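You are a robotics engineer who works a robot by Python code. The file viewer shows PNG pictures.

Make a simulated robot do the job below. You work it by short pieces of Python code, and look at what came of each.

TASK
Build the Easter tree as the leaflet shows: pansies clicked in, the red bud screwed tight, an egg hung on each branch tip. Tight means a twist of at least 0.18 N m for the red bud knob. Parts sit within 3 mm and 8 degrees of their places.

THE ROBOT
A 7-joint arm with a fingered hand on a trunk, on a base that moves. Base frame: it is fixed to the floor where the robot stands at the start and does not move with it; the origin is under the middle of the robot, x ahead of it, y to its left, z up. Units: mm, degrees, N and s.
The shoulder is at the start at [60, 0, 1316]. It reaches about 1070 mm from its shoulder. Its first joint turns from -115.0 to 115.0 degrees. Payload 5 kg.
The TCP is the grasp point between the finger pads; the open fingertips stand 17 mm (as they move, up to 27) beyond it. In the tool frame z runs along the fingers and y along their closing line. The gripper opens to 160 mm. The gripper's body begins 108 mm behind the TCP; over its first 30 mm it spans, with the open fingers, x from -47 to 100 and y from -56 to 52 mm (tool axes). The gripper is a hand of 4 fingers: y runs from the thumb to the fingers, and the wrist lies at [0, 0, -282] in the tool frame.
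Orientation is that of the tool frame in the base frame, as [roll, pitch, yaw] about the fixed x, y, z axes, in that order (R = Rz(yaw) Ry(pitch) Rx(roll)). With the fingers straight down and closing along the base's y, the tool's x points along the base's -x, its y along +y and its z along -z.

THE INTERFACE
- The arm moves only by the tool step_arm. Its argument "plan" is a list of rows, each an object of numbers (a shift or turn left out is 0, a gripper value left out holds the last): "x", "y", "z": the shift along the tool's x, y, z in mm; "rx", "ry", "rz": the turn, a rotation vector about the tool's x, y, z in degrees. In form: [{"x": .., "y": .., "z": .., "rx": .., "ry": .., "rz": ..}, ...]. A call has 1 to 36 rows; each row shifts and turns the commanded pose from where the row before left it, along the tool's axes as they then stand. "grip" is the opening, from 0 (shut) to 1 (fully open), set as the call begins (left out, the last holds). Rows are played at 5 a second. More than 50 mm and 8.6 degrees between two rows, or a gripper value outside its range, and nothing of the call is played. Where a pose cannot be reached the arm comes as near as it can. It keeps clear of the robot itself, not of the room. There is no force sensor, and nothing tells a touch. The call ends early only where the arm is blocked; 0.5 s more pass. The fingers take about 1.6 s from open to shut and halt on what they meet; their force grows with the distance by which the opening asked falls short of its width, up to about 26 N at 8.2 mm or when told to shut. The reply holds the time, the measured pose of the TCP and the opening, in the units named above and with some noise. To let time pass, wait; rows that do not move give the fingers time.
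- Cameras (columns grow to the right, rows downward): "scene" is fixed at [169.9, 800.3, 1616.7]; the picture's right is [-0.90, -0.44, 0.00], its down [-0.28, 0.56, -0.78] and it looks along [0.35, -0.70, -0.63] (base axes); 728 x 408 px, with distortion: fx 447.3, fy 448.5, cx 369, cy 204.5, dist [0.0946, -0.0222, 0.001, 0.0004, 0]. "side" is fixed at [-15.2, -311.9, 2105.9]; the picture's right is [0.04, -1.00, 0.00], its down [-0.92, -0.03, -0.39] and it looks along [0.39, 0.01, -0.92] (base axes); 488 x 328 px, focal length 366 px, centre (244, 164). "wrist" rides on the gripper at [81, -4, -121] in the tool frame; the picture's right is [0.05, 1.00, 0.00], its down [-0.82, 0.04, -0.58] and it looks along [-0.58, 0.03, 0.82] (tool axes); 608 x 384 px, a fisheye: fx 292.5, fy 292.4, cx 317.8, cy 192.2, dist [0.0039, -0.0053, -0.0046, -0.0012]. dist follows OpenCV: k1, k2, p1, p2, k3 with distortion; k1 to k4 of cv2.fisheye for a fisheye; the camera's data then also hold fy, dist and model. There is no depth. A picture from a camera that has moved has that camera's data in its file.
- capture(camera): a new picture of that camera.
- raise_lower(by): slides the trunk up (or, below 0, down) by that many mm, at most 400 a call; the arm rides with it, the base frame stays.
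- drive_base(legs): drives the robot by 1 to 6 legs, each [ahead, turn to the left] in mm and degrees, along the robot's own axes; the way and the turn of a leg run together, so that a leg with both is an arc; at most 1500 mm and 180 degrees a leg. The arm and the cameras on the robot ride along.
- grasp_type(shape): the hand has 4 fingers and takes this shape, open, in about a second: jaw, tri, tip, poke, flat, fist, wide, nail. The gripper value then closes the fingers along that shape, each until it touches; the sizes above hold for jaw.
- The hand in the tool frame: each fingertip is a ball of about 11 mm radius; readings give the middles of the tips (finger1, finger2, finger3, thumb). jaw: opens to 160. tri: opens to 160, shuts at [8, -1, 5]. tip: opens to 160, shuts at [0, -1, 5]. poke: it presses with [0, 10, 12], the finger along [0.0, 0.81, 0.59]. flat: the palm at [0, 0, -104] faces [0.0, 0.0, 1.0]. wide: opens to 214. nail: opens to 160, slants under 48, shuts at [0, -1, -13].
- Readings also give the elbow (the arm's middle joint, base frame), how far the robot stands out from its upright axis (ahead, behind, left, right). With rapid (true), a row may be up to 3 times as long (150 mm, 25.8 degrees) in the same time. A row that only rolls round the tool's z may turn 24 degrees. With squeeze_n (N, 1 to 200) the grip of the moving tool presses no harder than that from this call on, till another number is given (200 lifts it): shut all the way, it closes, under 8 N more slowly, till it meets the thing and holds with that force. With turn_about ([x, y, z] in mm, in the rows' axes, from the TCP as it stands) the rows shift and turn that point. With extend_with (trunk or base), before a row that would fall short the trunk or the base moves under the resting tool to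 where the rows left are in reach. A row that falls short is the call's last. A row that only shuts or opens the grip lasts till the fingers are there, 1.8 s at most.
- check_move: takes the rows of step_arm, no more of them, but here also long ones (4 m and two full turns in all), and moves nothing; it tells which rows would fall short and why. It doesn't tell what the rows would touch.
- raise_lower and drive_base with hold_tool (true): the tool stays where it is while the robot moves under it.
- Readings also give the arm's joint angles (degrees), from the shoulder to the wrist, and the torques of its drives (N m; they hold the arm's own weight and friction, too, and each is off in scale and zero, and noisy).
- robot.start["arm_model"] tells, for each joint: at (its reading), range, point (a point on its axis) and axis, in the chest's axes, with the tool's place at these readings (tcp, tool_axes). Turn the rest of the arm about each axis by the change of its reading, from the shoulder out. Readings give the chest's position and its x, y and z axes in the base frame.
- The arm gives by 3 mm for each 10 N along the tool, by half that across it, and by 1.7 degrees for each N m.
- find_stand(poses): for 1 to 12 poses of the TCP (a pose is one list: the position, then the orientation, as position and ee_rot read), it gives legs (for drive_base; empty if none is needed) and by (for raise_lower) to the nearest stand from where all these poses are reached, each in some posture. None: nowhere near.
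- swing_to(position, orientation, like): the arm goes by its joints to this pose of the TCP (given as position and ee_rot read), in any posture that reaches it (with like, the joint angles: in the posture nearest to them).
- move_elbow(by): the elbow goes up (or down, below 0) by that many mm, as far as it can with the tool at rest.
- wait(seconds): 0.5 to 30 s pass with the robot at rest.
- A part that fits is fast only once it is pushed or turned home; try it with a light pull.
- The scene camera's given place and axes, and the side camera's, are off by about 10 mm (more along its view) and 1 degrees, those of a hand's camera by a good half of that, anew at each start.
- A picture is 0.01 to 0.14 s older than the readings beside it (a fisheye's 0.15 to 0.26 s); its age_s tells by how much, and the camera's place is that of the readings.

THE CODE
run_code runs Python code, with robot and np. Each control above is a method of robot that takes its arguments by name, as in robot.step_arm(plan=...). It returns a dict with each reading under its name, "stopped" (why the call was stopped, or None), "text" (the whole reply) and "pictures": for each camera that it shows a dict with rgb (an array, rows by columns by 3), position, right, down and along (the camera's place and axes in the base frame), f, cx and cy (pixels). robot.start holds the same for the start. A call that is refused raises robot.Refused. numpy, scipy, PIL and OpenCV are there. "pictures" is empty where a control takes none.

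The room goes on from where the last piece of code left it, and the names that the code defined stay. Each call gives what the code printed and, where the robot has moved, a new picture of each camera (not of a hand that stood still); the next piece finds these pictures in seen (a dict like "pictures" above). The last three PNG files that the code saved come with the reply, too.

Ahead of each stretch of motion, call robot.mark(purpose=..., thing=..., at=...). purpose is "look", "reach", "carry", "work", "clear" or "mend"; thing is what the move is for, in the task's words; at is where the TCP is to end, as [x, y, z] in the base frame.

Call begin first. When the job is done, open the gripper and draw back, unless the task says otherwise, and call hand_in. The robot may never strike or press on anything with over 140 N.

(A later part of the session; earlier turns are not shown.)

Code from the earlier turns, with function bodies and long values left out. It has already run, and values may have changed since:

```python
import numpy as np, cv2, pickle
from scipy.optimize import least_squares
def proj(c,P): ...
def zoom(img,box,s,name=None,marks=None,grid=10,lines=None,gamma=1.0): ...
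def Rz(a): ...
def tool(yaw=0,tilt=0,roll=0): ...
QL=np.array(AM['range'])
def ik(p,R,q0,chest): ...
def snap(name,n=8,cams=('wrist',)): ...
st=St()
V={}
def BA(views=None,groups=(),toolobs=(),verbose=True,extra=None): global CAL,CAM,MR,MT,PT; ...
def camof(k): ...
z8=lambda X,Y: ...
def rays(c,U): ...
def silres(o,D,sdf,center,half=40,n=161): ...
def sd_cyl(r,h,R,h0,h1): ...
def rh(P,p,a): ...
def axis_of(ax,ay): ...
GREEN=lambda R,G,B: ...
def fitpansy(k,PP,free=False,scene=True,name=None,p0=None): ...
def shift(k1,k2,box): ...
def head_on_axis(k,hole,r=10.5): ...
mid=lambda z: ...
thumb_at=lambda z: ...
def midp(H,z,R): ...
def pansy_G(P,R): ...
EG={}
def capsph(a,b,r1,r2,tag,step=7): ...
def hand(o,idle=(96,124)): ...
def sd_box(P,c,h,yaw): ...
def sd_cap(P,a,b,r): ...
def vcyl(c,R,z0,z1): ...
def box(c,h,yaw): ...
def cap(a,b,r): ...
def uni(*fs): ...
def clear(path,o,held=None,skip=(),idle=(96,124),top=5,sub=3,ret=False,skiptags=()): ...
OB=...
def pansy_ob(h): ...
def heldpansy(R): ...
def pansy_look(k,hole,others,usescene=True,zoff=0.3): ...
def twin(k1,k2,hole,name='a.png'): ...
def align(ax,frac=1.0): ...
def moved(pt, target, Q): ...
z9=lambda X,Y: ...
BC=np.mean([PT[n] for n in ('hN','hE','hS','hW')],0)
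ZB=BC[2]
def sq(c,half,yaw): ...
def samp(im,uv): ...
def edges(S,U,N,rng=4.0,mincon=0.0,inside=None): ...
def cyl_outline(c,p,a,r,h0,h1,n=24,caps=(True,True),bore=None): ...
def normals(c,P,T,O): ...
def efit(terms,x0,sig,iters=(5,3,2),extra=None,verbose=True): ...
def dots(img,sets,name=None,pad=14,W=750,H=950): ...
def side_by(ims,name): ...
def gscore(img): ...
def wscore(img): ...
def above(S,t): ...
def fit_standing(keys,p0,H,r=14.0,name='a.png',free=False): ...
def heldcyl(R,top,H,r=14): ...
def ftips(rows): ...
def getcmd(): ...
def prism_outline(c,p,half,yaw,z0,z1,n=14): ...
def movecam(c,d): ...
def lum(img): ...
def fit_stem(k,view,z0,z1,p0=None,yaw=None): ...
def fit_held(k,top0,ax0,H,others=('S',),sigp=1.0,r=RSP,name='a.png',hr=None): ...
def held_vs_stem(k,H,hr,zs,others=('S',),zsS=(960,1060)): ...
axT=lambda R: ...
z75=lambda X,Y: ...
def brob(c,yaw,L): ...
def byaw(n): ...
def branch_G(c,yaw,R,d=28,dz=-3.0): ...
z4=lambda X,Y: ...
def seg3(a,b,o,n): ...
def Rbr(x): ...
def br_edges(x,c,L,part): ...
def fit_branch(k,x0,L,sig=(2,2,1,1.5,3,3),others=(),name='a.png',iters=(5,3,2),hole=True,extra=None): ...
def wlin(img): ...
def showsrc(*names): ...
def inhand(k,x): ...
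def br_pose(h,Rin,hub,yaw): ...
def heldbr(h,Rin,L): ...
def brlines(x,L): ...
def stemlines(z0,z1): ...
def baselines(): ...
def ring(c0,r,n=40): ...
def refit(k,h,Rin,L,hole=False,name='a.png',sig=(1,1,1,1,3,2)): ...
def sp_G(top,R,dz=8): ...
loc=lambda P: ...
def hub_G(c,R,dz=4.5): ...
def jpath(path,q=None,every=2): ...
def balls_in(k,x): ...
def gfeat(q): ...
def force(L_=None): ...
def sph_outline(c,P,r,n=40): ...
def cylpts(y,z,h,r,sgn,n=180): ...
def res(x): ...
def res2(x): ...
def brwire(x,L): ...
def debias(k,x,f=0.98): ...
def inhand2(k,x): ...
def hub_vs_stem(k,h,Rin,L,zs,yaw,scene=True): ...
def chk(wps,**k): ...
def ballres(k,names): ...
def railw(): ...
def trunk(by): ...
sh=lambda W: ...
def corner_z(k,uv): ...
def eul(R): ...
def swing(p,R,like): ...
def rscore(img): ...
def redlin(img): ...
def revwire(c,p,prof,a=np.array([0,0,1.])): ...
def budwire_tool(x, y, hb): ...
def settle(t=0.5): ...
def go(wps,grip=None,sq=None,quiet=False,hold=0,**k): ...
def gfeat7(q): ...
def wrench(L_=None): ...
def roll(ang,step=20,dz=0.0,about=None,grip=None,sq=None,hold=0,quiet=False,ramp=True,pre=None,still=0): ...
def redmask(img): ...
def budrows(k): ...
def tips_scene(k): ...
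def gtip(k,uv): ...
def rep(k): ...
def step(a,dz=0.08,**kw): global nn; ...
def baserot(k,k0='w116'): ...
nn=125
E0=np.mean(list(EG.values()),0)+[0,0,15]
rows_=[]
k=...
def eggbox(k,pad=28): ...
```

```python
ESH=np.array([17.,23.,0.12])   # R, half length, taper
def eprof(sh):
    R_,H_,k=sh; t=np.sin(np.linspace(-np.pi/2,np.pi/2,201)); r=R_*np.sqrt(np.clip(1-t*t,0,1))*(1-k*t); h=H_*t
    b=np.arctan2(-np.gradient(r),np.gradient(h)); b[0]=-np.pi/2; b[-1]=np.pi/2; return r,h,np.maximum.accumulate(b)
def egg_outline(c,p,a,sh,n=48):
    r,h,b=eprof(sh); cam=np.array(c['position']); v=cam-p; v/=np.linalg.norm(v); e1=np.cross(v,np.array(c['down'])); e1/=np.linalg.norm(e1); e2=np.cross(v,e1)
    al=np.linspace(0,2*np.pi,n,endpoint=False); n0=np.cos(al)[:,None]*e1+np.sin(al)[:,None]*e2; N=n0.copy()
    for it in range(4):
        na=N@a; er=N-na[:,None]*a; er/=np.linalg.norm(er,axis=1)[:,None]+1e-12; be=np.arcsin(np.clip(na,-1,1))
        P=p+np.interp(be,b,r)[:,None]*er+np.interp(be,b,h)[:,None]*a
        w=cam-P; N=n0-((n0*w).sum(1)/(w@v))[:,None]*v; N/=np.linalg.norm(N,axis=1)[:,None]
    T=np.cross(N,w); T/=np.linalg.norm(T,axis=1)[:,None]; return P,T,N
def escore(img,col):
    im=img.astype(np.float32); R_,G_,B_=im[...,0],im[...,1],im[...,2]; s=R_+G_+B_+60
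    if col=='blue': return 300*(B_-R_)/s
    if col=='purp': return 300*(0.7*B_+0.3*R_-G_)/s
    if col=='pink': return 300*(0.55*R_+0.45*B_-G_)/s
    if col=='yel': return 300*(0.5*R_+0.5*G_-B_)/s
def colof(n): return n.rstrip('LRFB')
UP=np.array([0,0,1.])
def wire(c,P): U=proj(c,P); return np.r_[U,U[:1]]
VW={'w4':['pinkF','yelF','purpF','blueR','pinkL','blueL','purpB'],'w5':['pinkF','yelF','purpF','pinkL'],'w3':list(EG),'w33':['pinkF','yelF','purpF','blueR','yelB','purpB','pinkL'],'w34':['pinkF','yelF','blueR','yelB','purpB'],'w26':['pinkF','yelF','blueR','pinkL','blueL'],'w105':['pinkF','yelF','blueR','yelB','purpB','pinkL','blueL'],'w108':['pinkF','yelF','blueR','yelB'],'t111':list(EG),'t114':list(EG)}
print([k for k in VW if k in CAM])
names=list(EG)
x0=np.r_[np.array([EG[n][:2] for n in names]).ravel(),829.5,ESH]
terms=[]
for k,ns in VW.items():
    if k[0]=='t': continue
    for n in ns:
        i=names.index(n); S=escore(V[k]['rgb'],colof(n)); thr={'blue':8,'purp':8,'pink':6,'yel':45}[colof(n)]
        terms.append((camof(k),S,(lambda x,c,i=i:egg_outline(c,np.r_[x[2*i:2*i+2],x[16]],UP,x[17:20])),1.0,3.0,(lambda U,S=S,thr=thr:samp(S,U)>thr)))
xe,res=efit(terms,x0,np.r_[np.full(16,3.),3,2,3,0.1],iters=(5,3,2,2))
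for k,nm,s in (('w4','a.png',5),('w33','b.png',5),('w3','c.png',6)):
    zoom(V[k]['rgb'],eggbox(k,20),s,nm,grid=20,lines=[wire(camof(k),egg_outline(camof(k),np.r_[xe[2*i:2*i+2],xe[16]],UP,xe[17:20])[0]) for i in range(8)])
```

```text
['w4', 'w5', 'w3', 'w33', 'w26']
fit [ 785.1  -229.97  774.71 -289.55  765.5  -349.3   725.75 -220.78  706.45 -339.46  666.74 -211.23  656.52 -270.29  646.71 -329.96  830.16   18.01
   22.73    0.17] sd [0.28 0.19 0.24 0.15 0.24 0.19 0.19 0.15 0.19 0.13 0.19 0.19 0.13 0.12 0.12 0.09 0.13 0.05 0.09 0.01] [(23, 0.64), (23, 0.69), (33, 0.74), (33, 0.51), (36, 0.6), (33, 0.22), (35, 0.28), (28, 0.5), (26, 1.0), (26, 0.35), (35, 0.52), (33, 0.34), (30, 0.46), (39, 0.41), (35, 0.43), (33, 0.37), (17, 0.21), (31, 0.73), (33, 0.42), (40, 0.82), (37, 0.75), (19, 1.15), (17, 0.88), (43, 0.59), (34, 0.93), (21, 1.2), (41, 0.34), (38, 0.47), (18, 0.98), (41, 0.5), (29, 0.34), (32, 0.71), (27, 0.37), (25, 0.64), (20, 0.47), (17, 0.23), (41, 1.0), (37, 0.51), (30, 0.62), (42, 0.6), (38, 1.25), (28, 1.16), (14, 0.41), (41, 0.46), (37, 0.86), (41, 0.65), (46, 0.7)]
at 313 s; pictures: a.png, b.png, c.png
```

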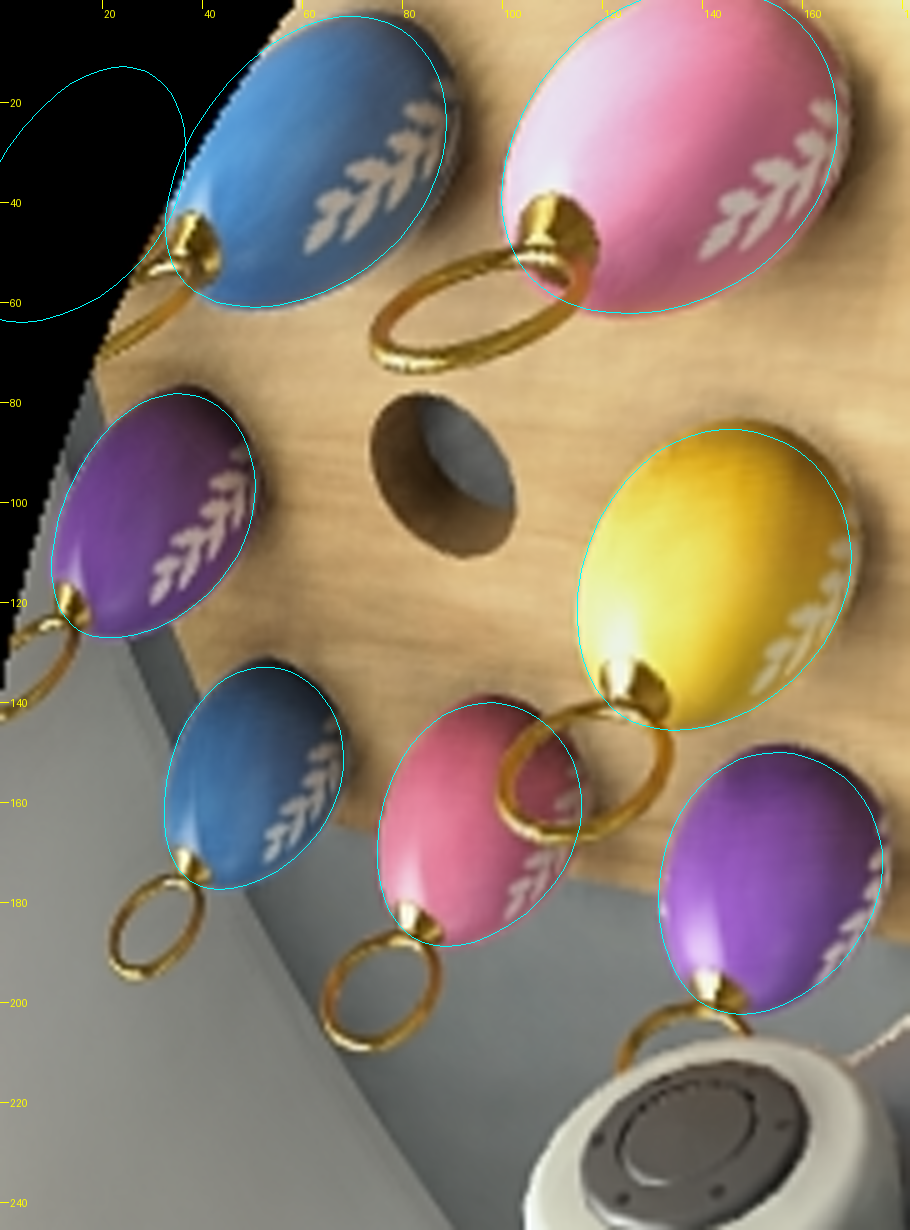

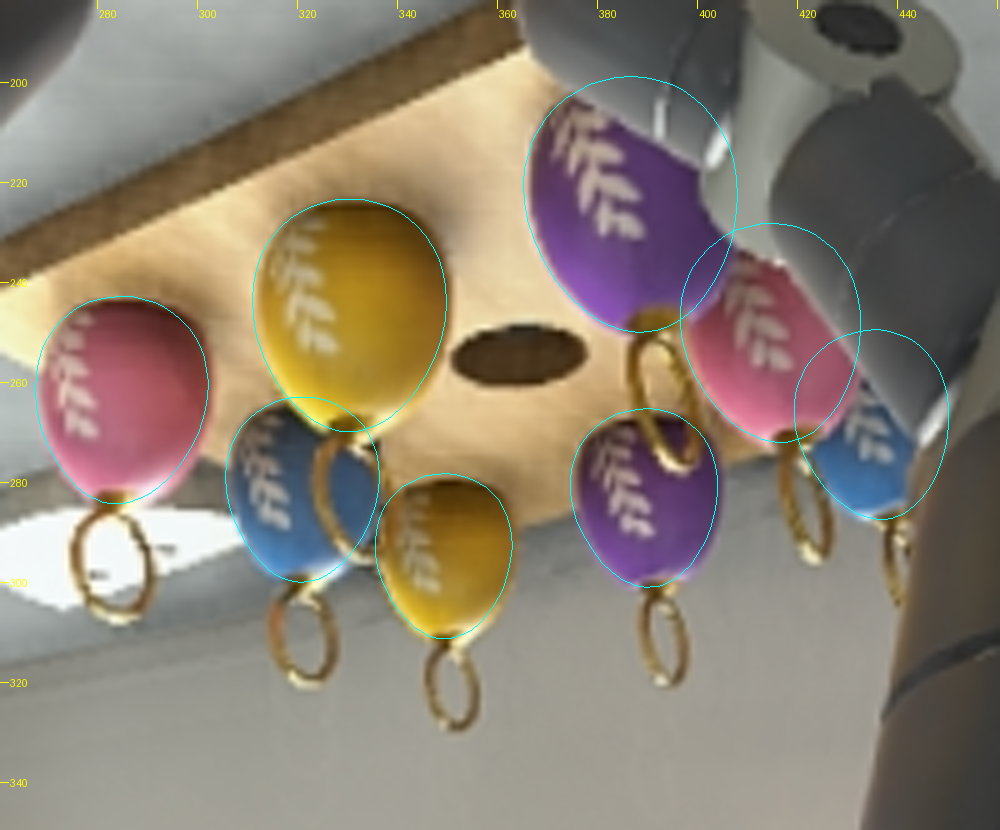

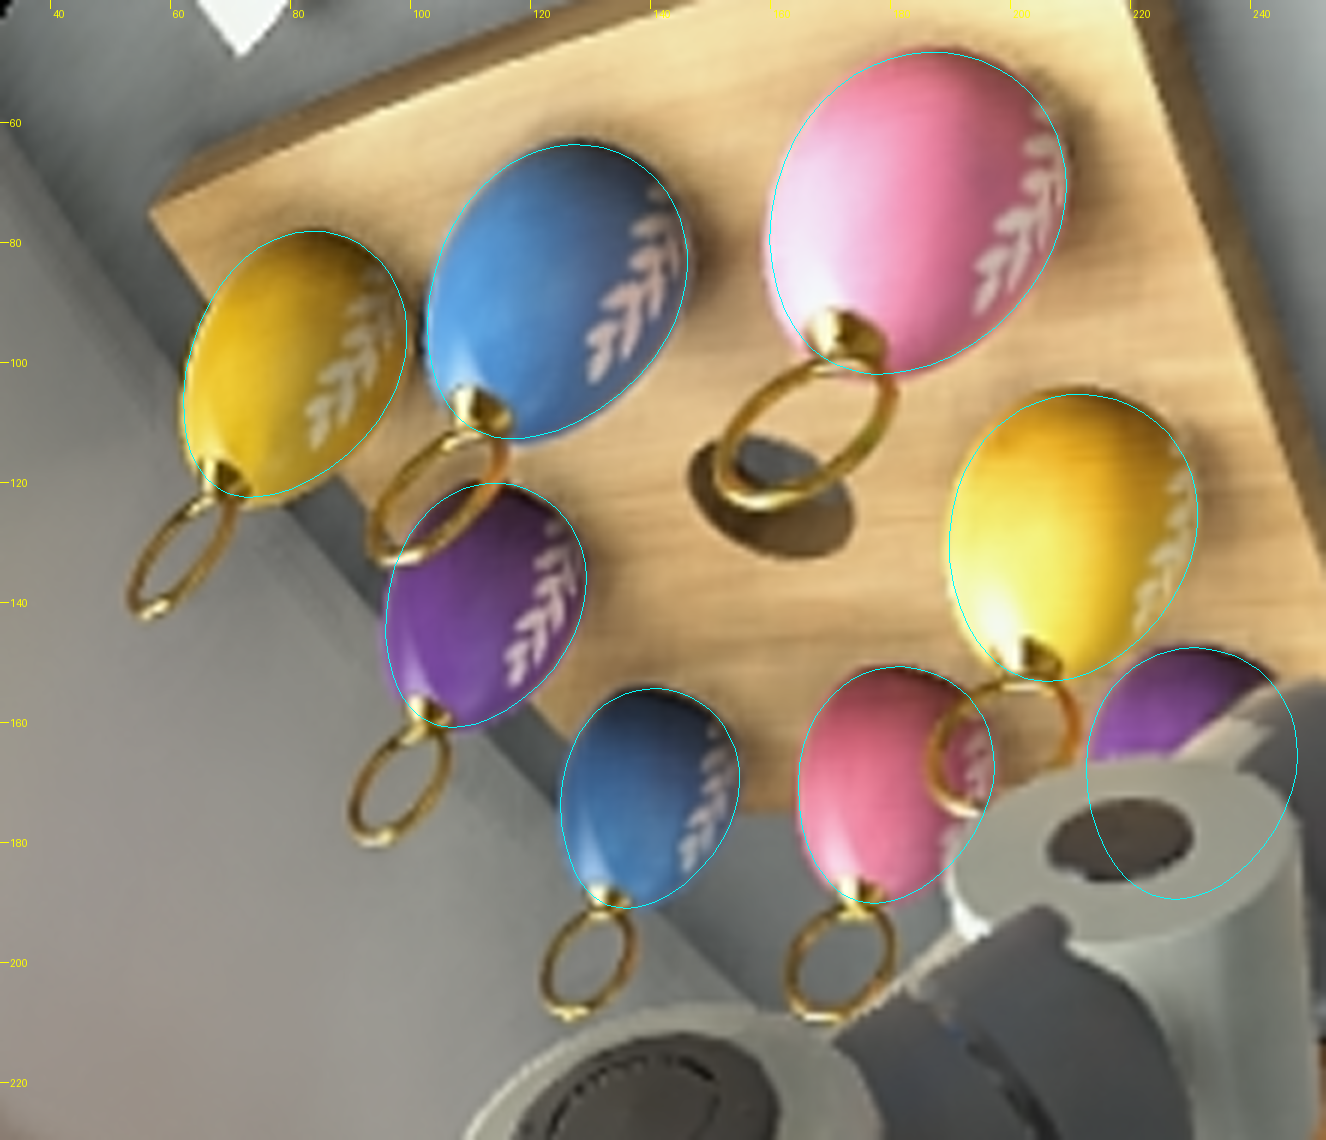

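```python
def ringpts(p,a,nrm,rr,n=36,t0=-60,t1=240):
    e=np.cross(a,nrm); e/=np.linalg.norm(e); t=np.radians(np.linspace(t0,t1,n))
    O=np.cos(t)[:,None]*e+np.sin(t)[:,None]*a; T=-np.sin(t)[:,None]*e+np.cos(t)[:,None]*a
    return p+rr*O,T,O
def ridge(img,U,N,w,rng=3.0):
    """centre of a band of half width w px that differs from both sides"""
    t=np.arange(-rng,rng+0.01,0.25); Tn=np.c_[-N[:,1],N[:,0]]; w=np.broadcast_to(w,(len(U),))
    def S(off):
        o=0
        for dt in (-1,0,1):
            X=U[:,None,:]+dt*Tn[:,None,:]+N[:,None,:]*(t[None,:]+off[:,None])[:,:,None]
            o=o+np.stack([samp(img[...,ch],X) for ch in range(3)],-1)
        return o/3
    # sum of the colour steps at both rims
    d=0.8; one=np.ones(len(U))
    s1=np.linalg.norm(S(w+d)-S(w-d),axis=-1); s2=np.linalg.norm(S(-w-d)-S(-w+d),axis=-1)
    c=S(0*one); gold=(0.5*(c[...,0]+c[...,1])-c[...,2])/(c.sum(-1)+60)
    sc=np.sqrt(s1*s2)*np.clip(gold/0.15,0.05,1); i=sc.argmax(1); ar=np.arange(len(U))
    return t[i],(sc[ar,i]>12)&(i>0)&(i<len(t)-1),sc[ar,i]
def rfit(terms,x0,sig,iters=(4,2.5,1.5),wr=1.3,extra=None,verbose=True):
    x=np.array(x0,float); x0=x.copy(); sig=np.array(sig,float)
    for rng in iters:
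        M=[]
        for c,img,fn in terms:
            P,T,O=fn(x); U=proj(c,P); t=proj(c,P+0.05*T)-U; N=np.c_[-t[:,1],t[:,0]]; N/=np.linalg.norm(N,axis=1)[:,None]
            w=wr*c['f']/np.linalg.norm(P-c['position'],axis=1); off,ok,_=ridge(img,U,N,w,rng); M.append((U+N*off[:,None],N,ok))
        def res(x):
            r=[(x-x0)/sig]
            for (c,img,fn),(E,N,ok) in zip(terms,M):
                e=((proj(c,fn(x)[0])-E)*N).sum(1)[ok]/0.5; r.append(np.sign(e)*np.sqrt(2*np.log1p(e*e/2)))
            if extra: r.append(extra(x))
            return np.concatenate(r)
        s=least_squares(lambda d:res(x0+d*sig),(x-x0)/sig); x=x0+s.x*sig
    sd=np.sqrt(np.diag(np.linalg.inv(s.jac.T@s.jac)))*sig
    if verbose: print('ring',x.round(2),'sd',sd.round(2),[int(m[2].sum()) for m in M])
    return x,M
RV={'w4':['pinkF','yelF','pinkL','blueL'],'w3':['pinkF','yelF','yelB','blueR','purpB','blueL','pinkL'],'w33':['pinkF','yelF','purpF','blueR','yelB','purpB','pinkL'],'w26':['pinkF','yelF','blueR'],'w105':['pinkF','yelB','blueR'],'w108':['pinkF','yelB','blueR'],'w5':['yelF','pinkL','blueL','purpF']}
terms=[]
for k,ns in RV.items():
    for n in ns:
        i=names.index(n)
        terms.append((camof(k),V[k]['rgb'].astype(np.float32),(lambda x,i=i:ringpts(np.r_[x[2*i:2*i+2],x[16]],UP,Rz(x[18+i])[:,0],x[17]))))
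xr,M=rfit(terms,np.r_[xe[:16],868,10.3,np.full(8,81.)],np.r_[np.full(16,2.),3,1.5,np.full(8,6.)])
for k,nm,s in (('w4','a.png',5),('w33','b.png',5),('w3','c.png',6)):
    zoom(V[k]['rgb'],eggbox(k,20),s,nm,grid=20,lines=[proj(camof(k),ringpts(np.r_[xr[2*i:2*i+2],xr[16]],UP,Rz(xr[18+i])[:,0],xr[17])[0]) for i in range(8)])
```

```text
ring [ 783.56 -231.25  776.19 -288.97  765.94 -348.53  726.46 -220.2   706.63 -338.98  668.51 -211.11  657.2  -270.1   647.32 -329.36  865.95   10.28
   81.02   80.49   80.92   80.56   80.59   81.77   79.84   80.38] sd [0.3  0.18 0.15 0.09 0.15 0.09 0.1  0.08 0.1  0.08 0.33 0.22 0.06 0.06 0.08 0.05 0.04 0.03 0.6  0.63 0.61 0.48 0.54 0.62 0.42 0.38] [29, 29, 34, 36, 35, 30, 36, 33, 36, 36, 36, 34, 31, 36, 36, 36, 36, 36, 36, 36, 36, 15, 6, 7, 25, 35, 34, 36, 36, 36, 0]
at 313 s; pictures: a.png, b.png, c.png
```

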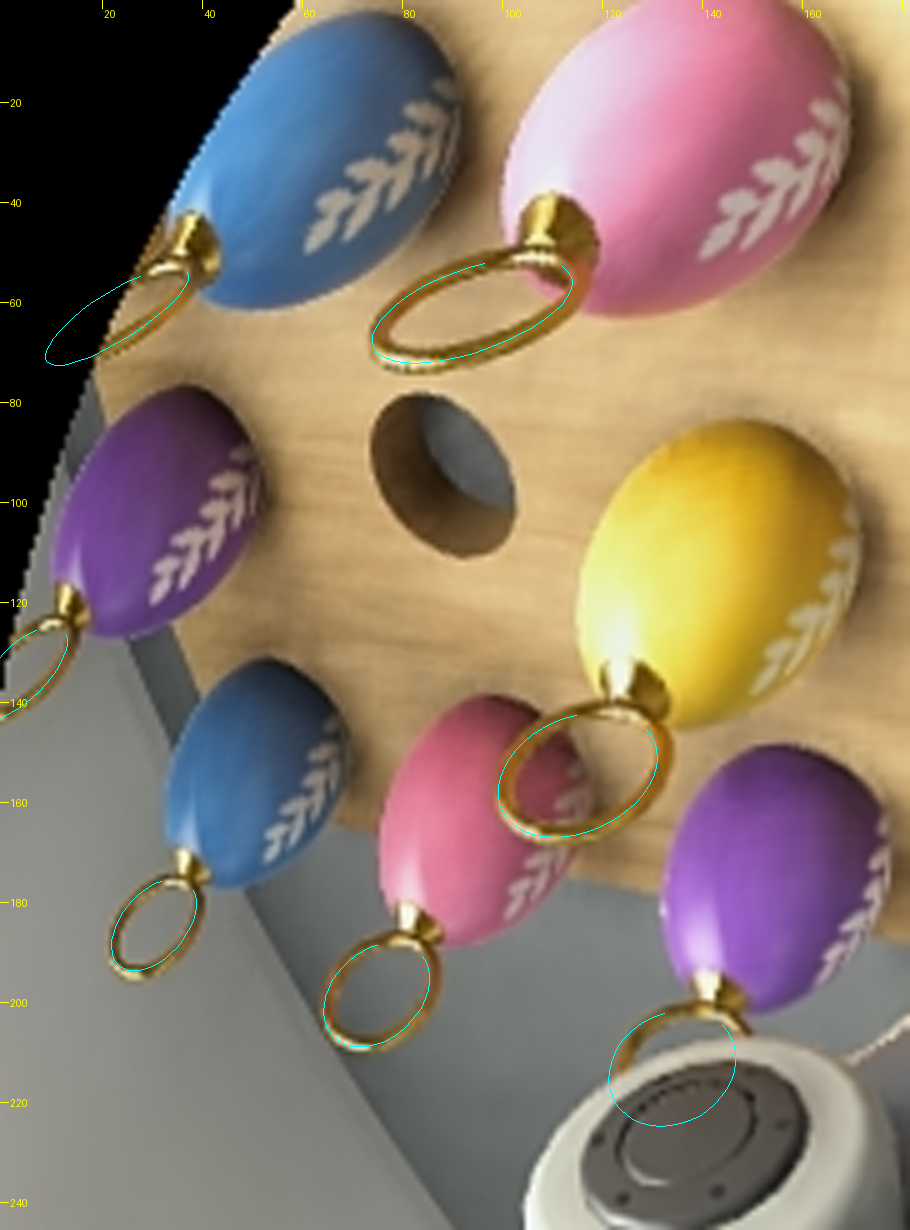

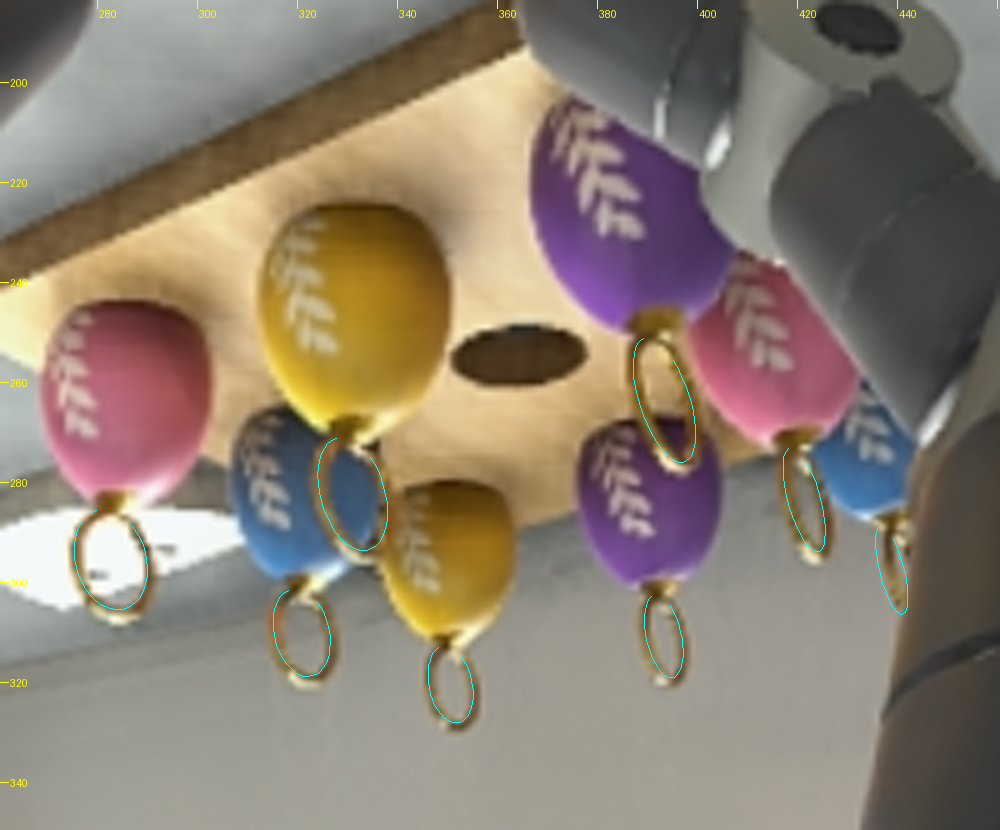

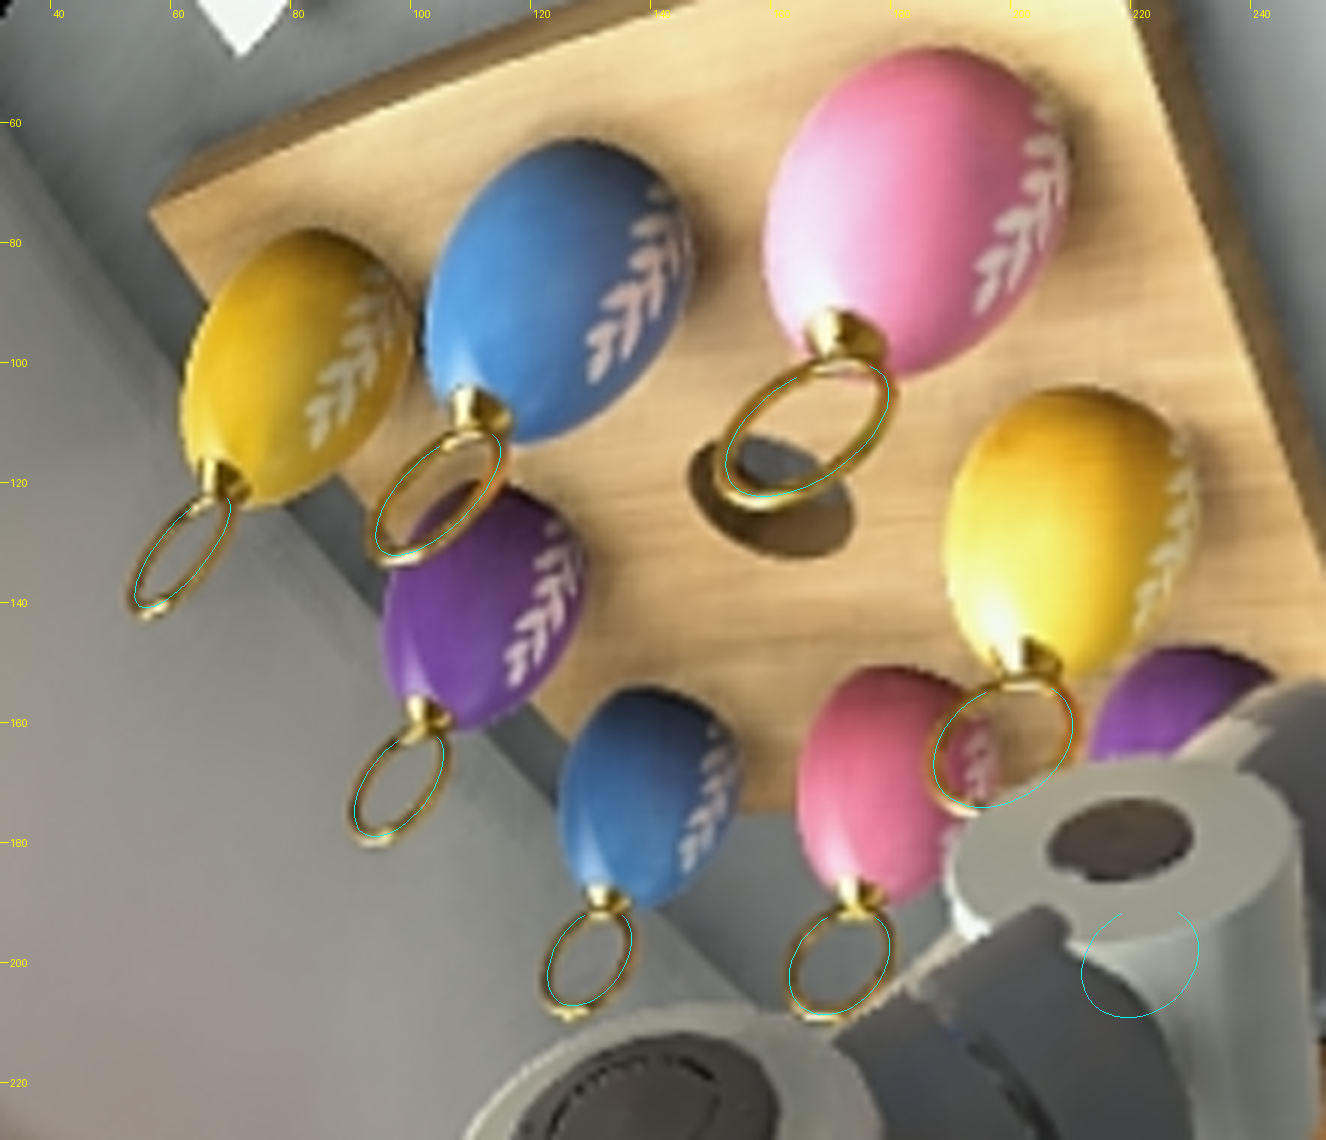

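```python
print(QL)
TC=np.r_[(xe[:16].reshape(8,2).mean(0)+xr[:16].reshape(8,2).mean(0))/2]; IJ={'blueL':(1,1),'purpB':(1,0),'yelB':(1,-1),'pinkL':(0,1),'blueR':(0,-1),'purpF':(-1,1),'yelF':(-1,0),'pinkF':(-1,-1)}
TY=-9.3
for n in names:
    EG[n]=np.r_[TC+(Rz(TY)@np.r_[60*np.array(IJ[n]),0])[:2],829.7]; i=names.index(n); print(n,EG[n].round(1),(xe[2*i:2*i+2]-EG[n][:2]).round(1),(xr[2*i:2*i+2]-EG[n][:2]).round(1))
ESH=np.array([18.,23.5,0.15]); HR=37.; RR=11.
snap('w129',8,('wrist','scene','side'))
BR={1:[123.,94,126],2:[37.,142,126],3:[127.,190,86],4:[37.,238,86]}
def tipof(b,s,r=None):
    y,h,L=BR[b]; u=Rz(y)[:,0]*s; return np.r_[BC[:2],ZB+h]+u*(L if r is None else r)
TP=[(b,s) for b in (1,2,3,4) for s in (1,-1)]
for k,nm in (('w129','a.png'),('t122','b.png')):
    zoom(V[k]['rgb'],(150,0,500,290),3.2,nm,grid=20,marks=proj(camof(k),np.array([tipof(*t) for t in TP])))
zoom(V['w129_scene']['rgb'],(260,100,400,260),6,'c.png',grid=20,marks=proj(CAM['S'],np.array([tipof(*t) for t in TP])))
```

```text
[[-112.  112.]
 [ -18.  155.]
 [-147.  147.]
 [   2.  147.]
 [-164.  164.]
 [-164.  164.]
 [-172.  172.]]
blueL [ 785.1 -230.4  829.7] [-0.   0.5] [-1.6 -0.8]
purpB [ 775.4 -289.6  829.7] [-0.7  0.1] [0.8 0.7]
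yelB [ 765.7 -348.8  829.7] [-0.2 -0.4] [0.2 0.3]
pinkL [ 725.9 -220.7  829.7] [-0.2 -0. ] [0.6 0.5]
blueR [ 706.5 -339.2  829.7] [-0.1 -0.3] [0.1 0.2]
purpF [ 666.7 -211.   829.7] [ 0.1 -0.2] [ 1.8 -0.1]
yelF [ 657.  -270.2  829.7] [-0.5 -0. ] [0.2 0.1]
pinkF [ 647.3 -329.5  829.7] [-0.6 -0.5] [0.  0.1]
at 313 s; pictures: a.png, b.png, c.png
```

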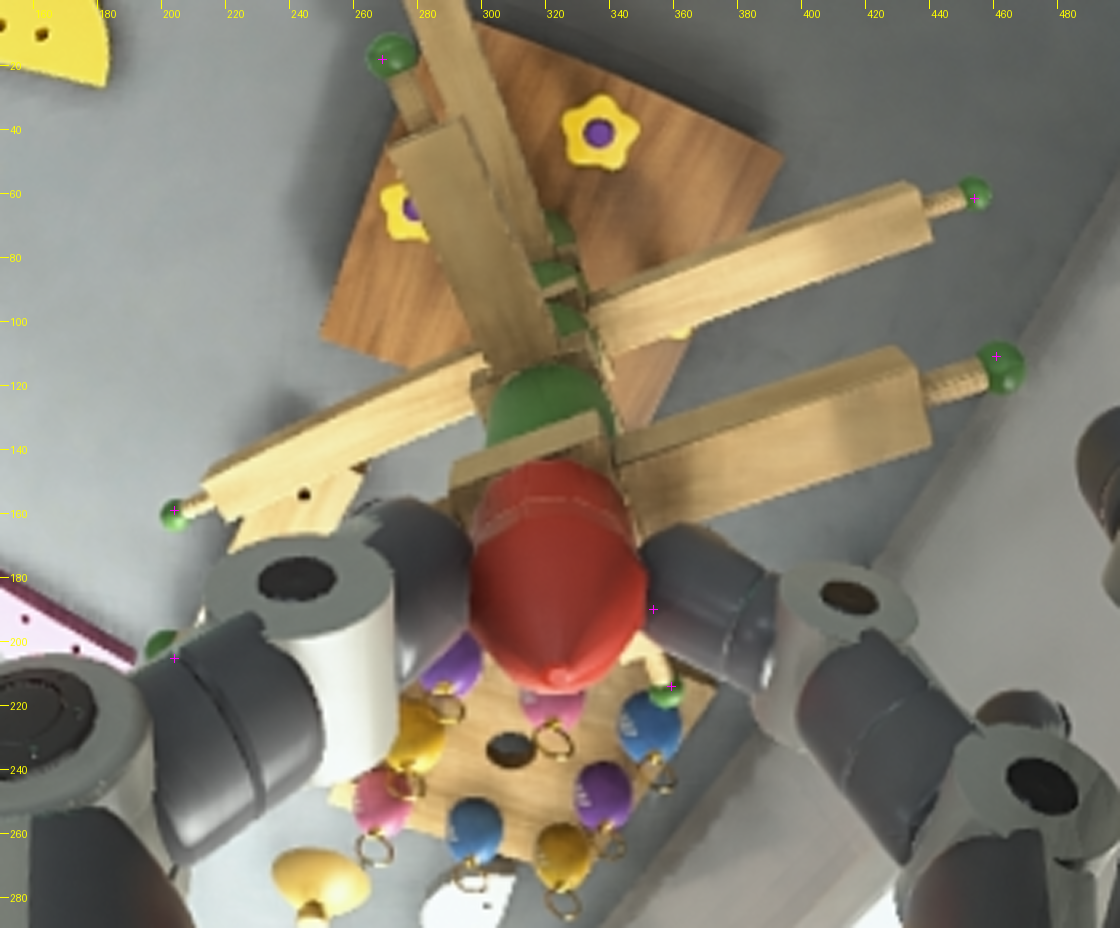

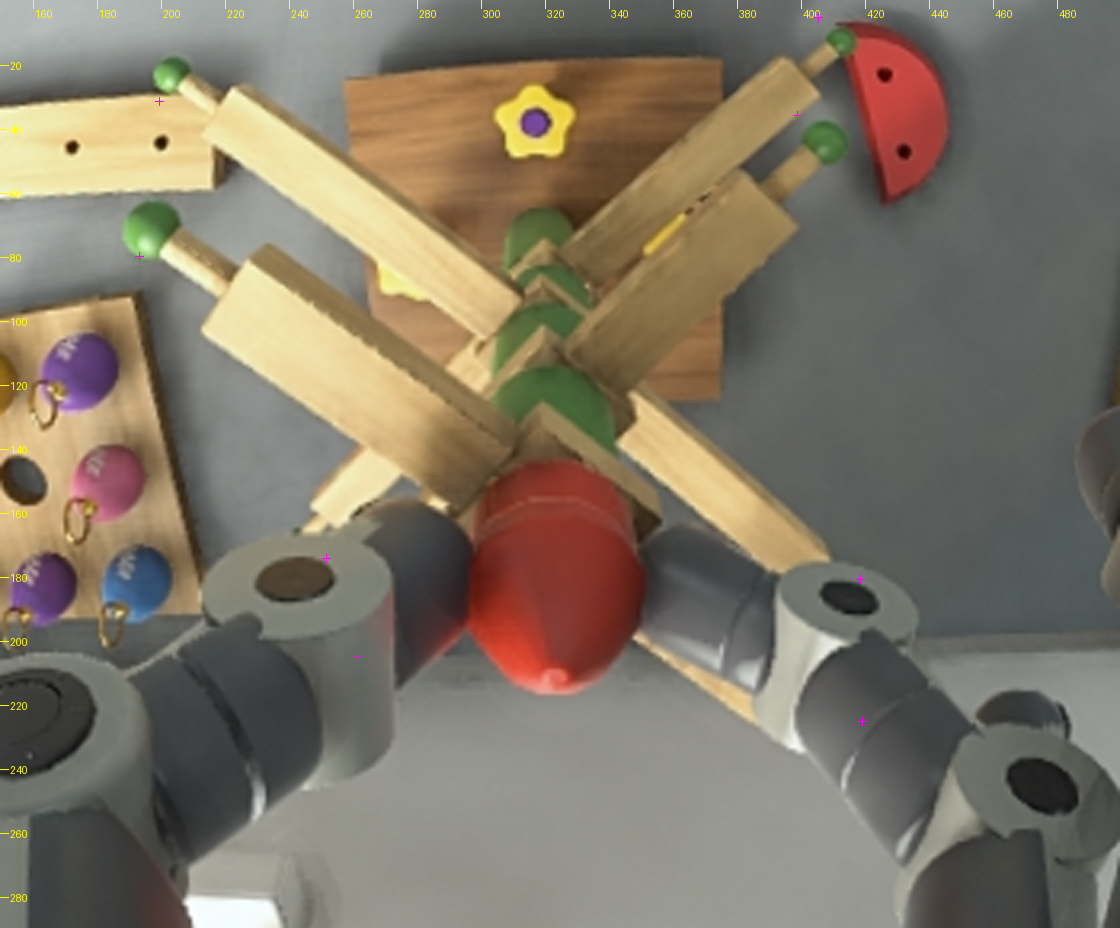

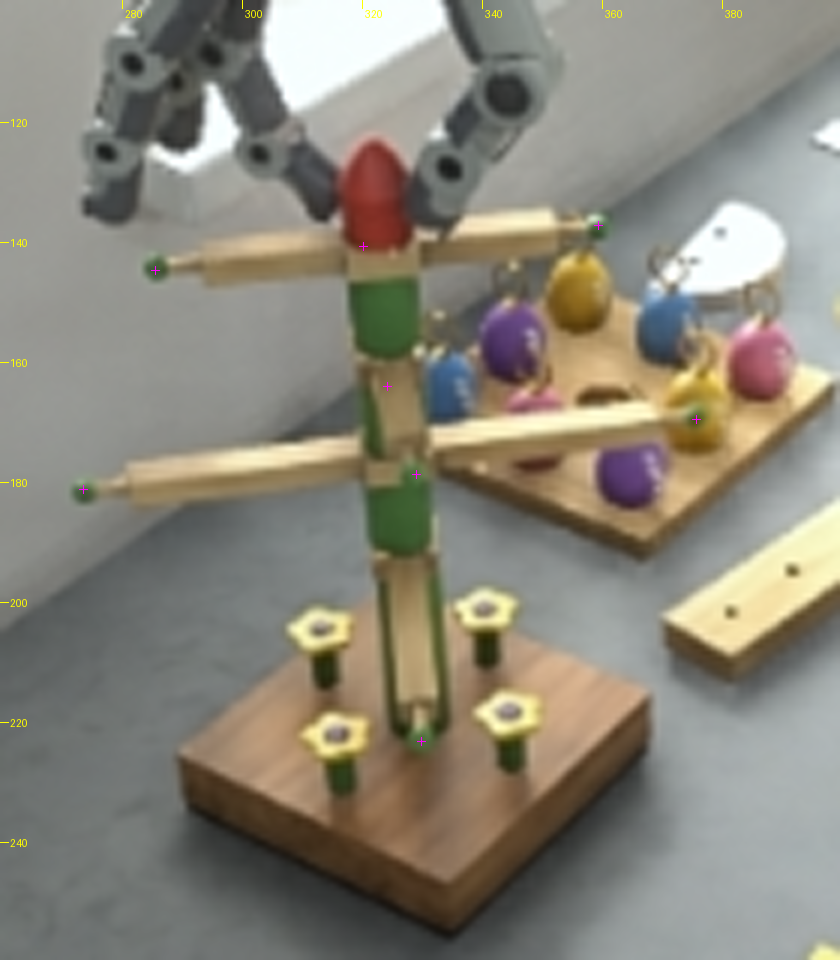

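```python
def handwire(c,p,R,o,idle=(96,),mod=None):
    C,Rr,T=(mod or hand)(o,idle); P=p+C@R.T; U=proj(c,P); d=(P-c['position'])@np.array(c['along']); t=np.linspace(0,2*np.pi,16)
    return [u+c['f']*r/dd*np.c_[np.cos(t),np.sin(t)] for u,r,dd in zip(U,Rr,d)]
def handmask(c,p,R,o,idle,box,s):
    m=np.zeros((int((box[3]-box[1])*s),int((box[2]-box[0])*s)),np.uint8)
    for L in handwire(c,p,R,o,idle): cv2.fillPoly(m,[np.round((L-box[:2]+0.5)*s-0.5).astype(np.int32)],1)
    cs,_=cv2.findContours(m,cv2.RETR_LIST,cv2.CHAIN_APPROX_NONE); return [(cc[:,0]+0.5)/s-0.5+box[:2] for cc in cs]
bx=np.array([265,0,385,165]); ims=[]
for k in ('t121','t123','t118'):
    ims.append(zoom(V[k+'_scene']['rgb'],bx,5,grid=20,lines=handmask(CAM['S'],V[k]['tp'],V[k]['tR'],24,(98,),bx,5)))
side_by(ims,'a.png')
```

```text
at 313 s; pictures: a.png
```

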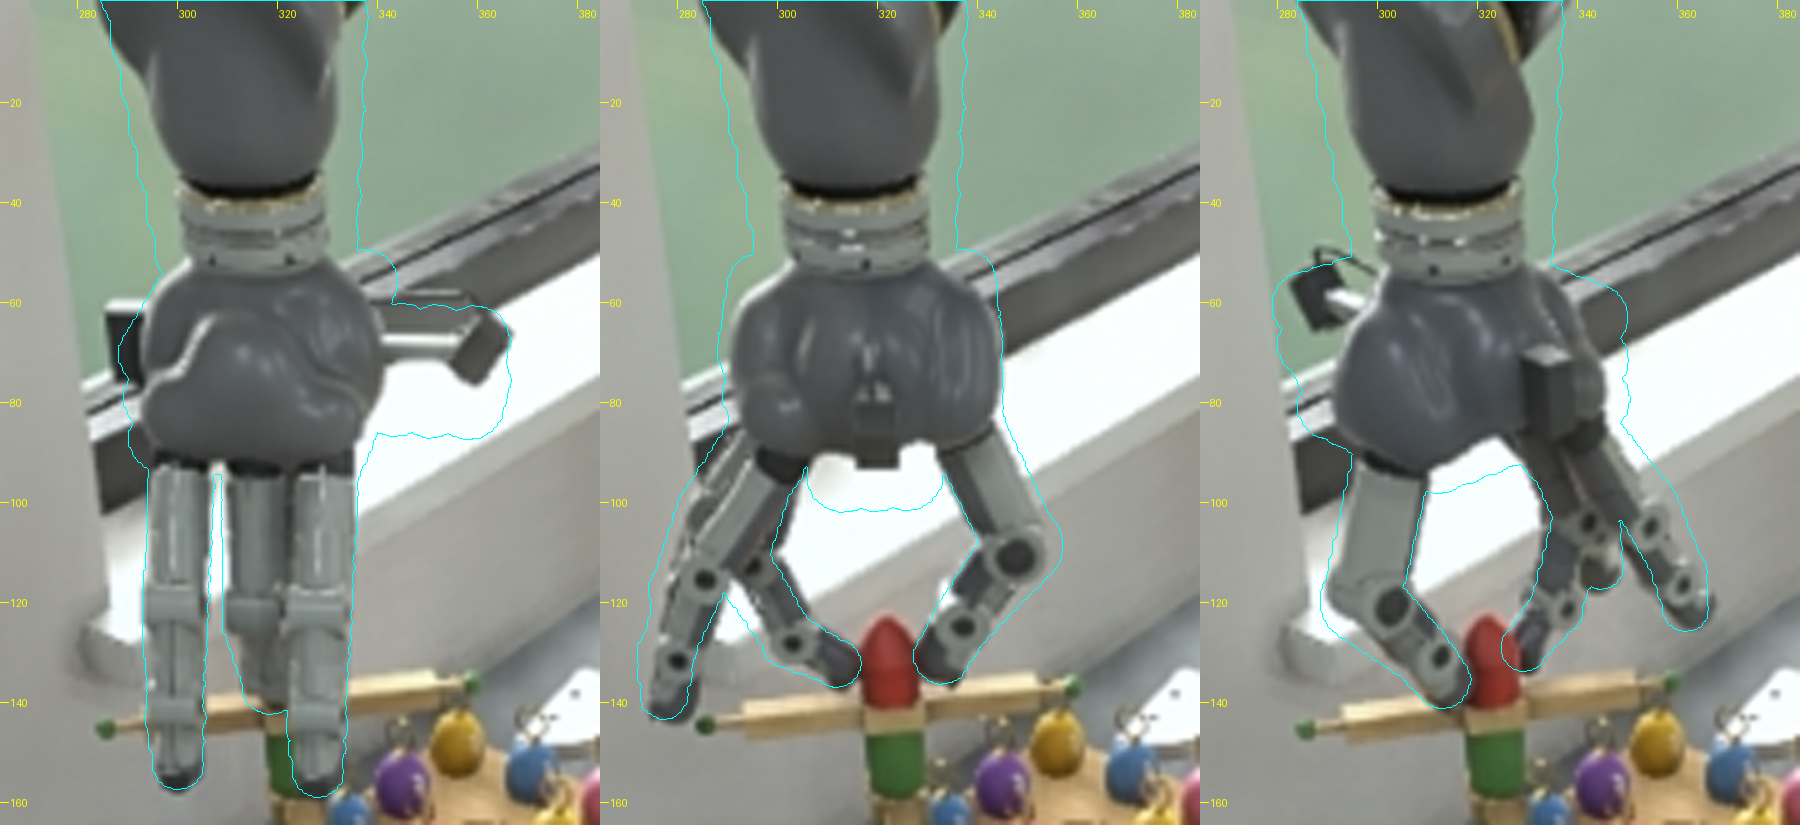

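```python
_hand0=hand
from functools import lru_cache
@lru_cache(None)
def hand(o,idle=(96,124)):
    C,Rr,T=_hand0(o,idle)
    ex=np.array([(-47,0,z) for z in (-130,-145,-160)],float)
    return np.r_[C,ex],np.r_[Rr,np.full(3,13.)],T+['box2']*3
def eggob(c,nyaw):
    c=np.array(c,float); n=Rz(nyaw)[:,0]
    def f(P):
        Q=P-c; d1=np.linalg.norm(Q-[0,0,-3.],axis=1)-18.3; d2=np.linalg.norm(Q-[0,0,3.],axis=1)-17.0; d3=np.linalg.norm(Q-[0,0,11.5],axis=1)-12.5; d4=np.linalg.norm(Q-[0,0,-8.],axis=1)-16
        W=Q-[0,0,HR]; a=W@n; rho=np.linalg.norm(W-a[:,None]*n,axis=1); d5=np.hypot(np.maximum(rho-RR,0),a)-1.3
        return np.minimum(np.minimum(np.minimum(d1,d2),np.minimum(d3,d4)),d5)
    return f
NY=80.7
for n in names: OB['egg_'+n]=eggob(EG[n],NY)
BR={1:[123.,94,126],2:[37.6,142,126],3:[126.4,190,86],4:[35.6,238,86]}
for b in BR: OB['br%d'%b]=brob(np.r_[BC[:2],ZB+BR[b][1]+6],BR[b][0],BR[b][2])
OB['bud']=vcyl(BC[:2],14.5,1079,1122)
GP=np.array([0,-1.,4.7]); GH=-2.0     # pinch centre in the tool frame, its height on the egg
def tcp_for(c,R): return np.array(c)+[0,0,GH]-R@GP
def hangc(b,s,dr=0.,dz=0.): return tipof(b,s,BR[b][2]-11.5+dr)+[0,0,-6.8-HR+dz]
def azof(b,s): return (BR[b][0]+(0 if s>0 else 180))%360
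import itertools,time
YW=np.arange(0,360,10); TL=np.arange(-40,61,10); RL=np.array([-30,-15,0,15,30])
GR=list(itertools.product(YW,TL,RL)); 
def batch(fs,Rs,ps,o,idle):
    C,Rr,T=hand(o,idle); P=(np.einsum('nij,kj->nki',Rs,C)+ps[:,None,:]).reshape(-1,3); out={}
    for n,f in fs.items(): out[n]=(f(P).reshape(len(Rs),-1)-Rr).min(1)
    return out
t0=time.time()
# yaw in GR is relative to the ring normal
def Rrel(g,ny): return tool(ny+g[0],g[1],g[2])
PICK={}
stat=['table','wall','sill','tray','white','dome','rack','leaflet']
Rs=np.array([Rrel(g,NY) for g in GR])
for n in names:
    ps=np.array([tcp_for(EG[n],R) for R in Rs]); fs={k:OB[k] for k in stat+['egg_'+m for m in names if m!=n]}; acc=None
    for dz,o,idle in ((0,50,(124,)),(0,34,(124,110,96)),(15,50,(124,)),(15,34,(96,)),(30,50,(124,96)),(50,50,(124,96))):
        d=batch(fs,Rs,ps+[0,0,dz],o,idle); acc=d if acc is None else {k:np.minimum(acc[k],d[k]) for k in d}
    own=None
    for dz in (0,10,20,30,45):
        d=batch({'own':OB['egg_'+n]},Rs,ps+[0,0,dz],50,(124,))['own']; own=d if own is None else np.minimum(own,d)
    acc['own']=own; PICK[n]=acc
print(time.time()-t0)
```

```text
116.56091547012329
at 313 s; pictures: none, as the robot has not moved
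```

```python
t0=time.time()
COLB={'blue':1,'yel':2,'pink':3,'purp':4}
GI={g:i for i,g in enumerate(GR)}
def pickclear(n,gone=()):
    d=PICK[n]; ks=[k for k in d if k not in ['egg_'+m for m in gone] and k not in('own','tray')]
    return np.minimum(np.min([d[k] for k in ks],0),np.minimum(d['own']+3,d['tray']+6))
PLACE={}
for b,s in TP:
    az=azof(b,s); Rs=np.array([Rrel(g,az) for g in GR]); c=hangc(b,s); ps=np.array([tcp_for(c,R) for R in Rs]); u=Rz(az)[:,0]
    fs={k:OB[k] for k in ['table','wall','sill','base','br1','br2','br3','br4','bud','trunk']}
    fs['pans']=vcyl(BC[:2],66,ZB,ZB+31); fs['stem']=vcyl(BC[:2],14,ZB,1080)
    for b2,s2 in TP:
        if b2<b or (b2==b and s2!=s): 
            if np.linalg.norm((hangc(b2,s2)-c)[:2])<190: fs['hung%d%+d'%(b2,s2)]=eggob(hangc(b2,s2),azof(b2,s2))
    acc=None
    for dr,dz,o,idle in ((0,3,34,(96,)),(0,0,50,(124,)),(22,7,34,(96,))):
        d=batch(fs,Rs,ps+dr*u+[0,0,dz],o,idle); acc=d if acc is None else {k:np.minimum(acc[k],d[k]) for k in d}
    PLACE[(b,s)]=acc
print(time.time()-t0)
def placeclear(t): return np.min(list(PLACE[t].values()),0)
def why(d,i,skip=()): 
    k=min([k for k in d if k not in skip],key=lambda k:d[k][i]); return k,round(float(d[k][i]),1)
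for t in TP:
    pc=placeclear(t); print(t,azof(*t),(pc>10).sum(),(pc>15).sum(),pc.max().round(1))
```

```text
45.48675298690796
(1, 1) 123.0 349 249 30.5
(1, -1) 303.0 120 74 26.9
(2, 1) 37.6 165 101 27.3
(2, -1) 217.6 392 282 31.1
(3, 1) 126.4 308 229 31.1
(3, -1) 306.4 114 66 29.4
(4, 1) 35.6 256 166 31.1
(4, -1) 215.6 430 309 31.1
at 313 s; pictures: none, as the robot has not moved
```

```python
def feas(p,R,yawhint=None):
    """posture with the elbow up; returns q or None"""
    az=np.degrees(np.arctan2(p[1]-st.chest[1],p[0]-st.chest[0]-60)); x=-R[:,0]; yaw=np.degrees(np.arctan2(x[1],x[0]))
    j7=(240+az-yaw+180)%360-180
    q0=np.array([az,45,0,90,0,50,np.clip(j7,-165,165)]); q,e=ik(p,R,q0,st.chest)
    return q if e<0.5 else None
print(feas(st.cp,st.cR).round(0),st.q)
def options(n,t,gone,top=6,minp=5,minq=9,deltas=(0,10,-10),show_=True):
    pk=pickclear(n,gone); pl=placeclear(t); out=[]
    for i,g in enumerate(GR):
        if pk[i]<minp: continue
        for f in (0,180):
            for dl in deltas:
                j=GI[((g[0]+f+dl)%360,g[1],g[2])]
                if pl[j]<minq: continue
                sc=min(pk[i],12)+0.6*min(pl[j],20)-0.25*abs(dl)-0.05*abs(g[1])-0.12*abs(g[2])
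                out.append((sc,i,j,f,dl))
    out.sort(reverse=True); res=[]
    for sc,i,j,f,dl in out[:60]:
        R1=Rrel(GR[i],NY); R2=Rrel(GR[j],azof(*t)); q1=feas(tcp_for(EG[n],R1),R1); q2=feas(tcp_for(hangc(*t),R2),R2)
        if q1 is None or q2 is None: continue
        res.append((sc,i,j,dl,q1,q2))
        if show_: print('  %.1f'%sc,'pick yaw %d tilt %d roll %d'%((NY+GR[i][0])%360,GR[i][1],GR[i][2]),'%.1f'%pk[i],why(PICK[n],i,['egg_'+m for m in gone]+['own','tray'])[0],'| place yaw %d rel %d d %d'%((azof(*t)+GR[j][0])%360,GR[j][0],dl),why(PLACE[t],j),q1[4:].round(0),q2[4:].round(0))
        if len(res)>=top: break
    return res
for n,gone in (('blueL',[]),('blueR',[])):
    for t in ((1,1),(1,-1)):
        print(n,t); options(n,t,gone)
for n,gone in (('yelF',['blueL','blueR']),('yelB',['blueL','blueR'])):
    for t in ((2,1),(2,-1)):
        print(n,t); options(n,t,gone)
```

```text
[ -8.  29.  -8. 106.  -8.  53. -27.] [ 13.3  30.6  18.5 105.4 -27.   53.5 -12.7]
blueL (1, 1)
  11.6 pick yaw 40 tilt 20 roll 0 5.3 egg_pinkL | place yaw 263 rel 140 d 0 ('br3', 12.2) [ 25.  40. 163.] [-14.  38.  27.]
  9.3 pick yaw 40 tilt 20 roll 0 5.3 egg_pinkL | place yaw 273 rel 150 d 10 ('br3', 12.5) [ 25.  40. 163.] [-12.  33.  20.]
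  8.9 pick yaw 40 tilt 20 roll 0 5.3 egg_pinkL | place yaw 253 rel 130 d -10 ('br3', 11.9) [ 25.  40. 163.] [-15.  43.  34.]
blueL (1, -1)
  11.6 pick yaw 40 tilt 20 roll 0 5.3 egg_pinkL | place yaw 83 rel 140 d 0 ('br3', 12.2) [ 25.  40. 163.] [ 13.  46. 136.]
  9.3 pick yaw 40 tilt 20 roll 0 5.3 egg_pinkL | place yaw 93 rel 150 d 10 ('br3', 12.5) [ 25.  40. 163.] [ 10.  53. 127.]
  8.9 pick yaw 40 tilt 20 roll 0 5.3 egg_pinkL | place yaw 73 rel 130 d -10 ('br3', 11.9) [ 25.  40. 163.] [ 16.  40. 146.]
blueR (1, 1)
blueR (1, -1)
yelF (2, 1)
  14.4 pick yaw 110 tilt 20 roll 0 7.7 table | place yaw 247 rel 210 d 0 ('br4', 12.8) [ 9. 70. 91.] [-22.  70.  20.]
  14.4 pick yaw 120 tilt 20 roll 0 7.7 table | place yaw 257 rel 220 d 0 ('br4', 12.8) [ 6. 73. 83.] [-21.  64.  14.]
  14.4 pick yaw 100 tilt 20 roll 0 7.7 table | place yaw 237 rel 200 d 0 ('br4', 12.7) [12. 66. 99.] [-22.  75.  26.]
  11.9 pick yaw 120 tilt 20 roll 0 7.7 table | place yaw 247 rel 210 d -10 ('br4', 12.8) [ 6. 73. 83.] [-22.  70.  20.]
  11.9 pick yaw 100 tilt 20 roll 0 7.7 table | place yaw 247 rel 210 d 10 ('br4', 12.8) [12. 66. 99.] [-22.  70.  20.]
  11.9 pick yaw 110 tilt 20 roll 0 7.7 table | place yaw 257 rel 220 d 10 ('br4', 12.8) [ 9. 70. 91.] [-21.  64.  14.]
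yelF (2, -1)
  14.4 pick yaw 110 tilt 20 roll 0 7.7 table | place yaw 67 rel 210 d 0 ('br4', 12.8) [ 9. 70. 91.] [ 26.  19. 145.]
  14.4 pick yaw 120 tilt 20 roll 0 7.7 table | place yaw 77 rel 220 d 0 ('br4', 12.8) [ 6. 73. 83.] [ 24.  26. 136.]
  14.4 pick yaw 100 tilt 20 roll 0 7.7 table | place yaw 57 rel 200 d 0 ('br4', 12.7) [12. 66. 99.] [ 32.  13. 151.]
  11.9 pick yaw 120 tilt 20 roll 0 7.7 table | place yaw 67 rel 210 d -10 ('br4', 12.8) [ 6. 73. 83.] [ 26.  19. 145.]
  11.9 pick yaw 100 tilt 20 roll 0 7.7 table | place yaw 67 rel 210 d 10 ('br4', 12.8) [12. 66. 99.] [ 26.  19. 145.]
  11.9 pick yaw 110 tilt 20 roll 0 7.7 table | place yaw 77 rel 220 d 10 ('br4', 12.8) [ 9. 70. 91.] [ 24.  26. 136.]
yelB (2, 1)
yelB (2, -1)
at 313 s; pictures: none, as the robot has not moved
```

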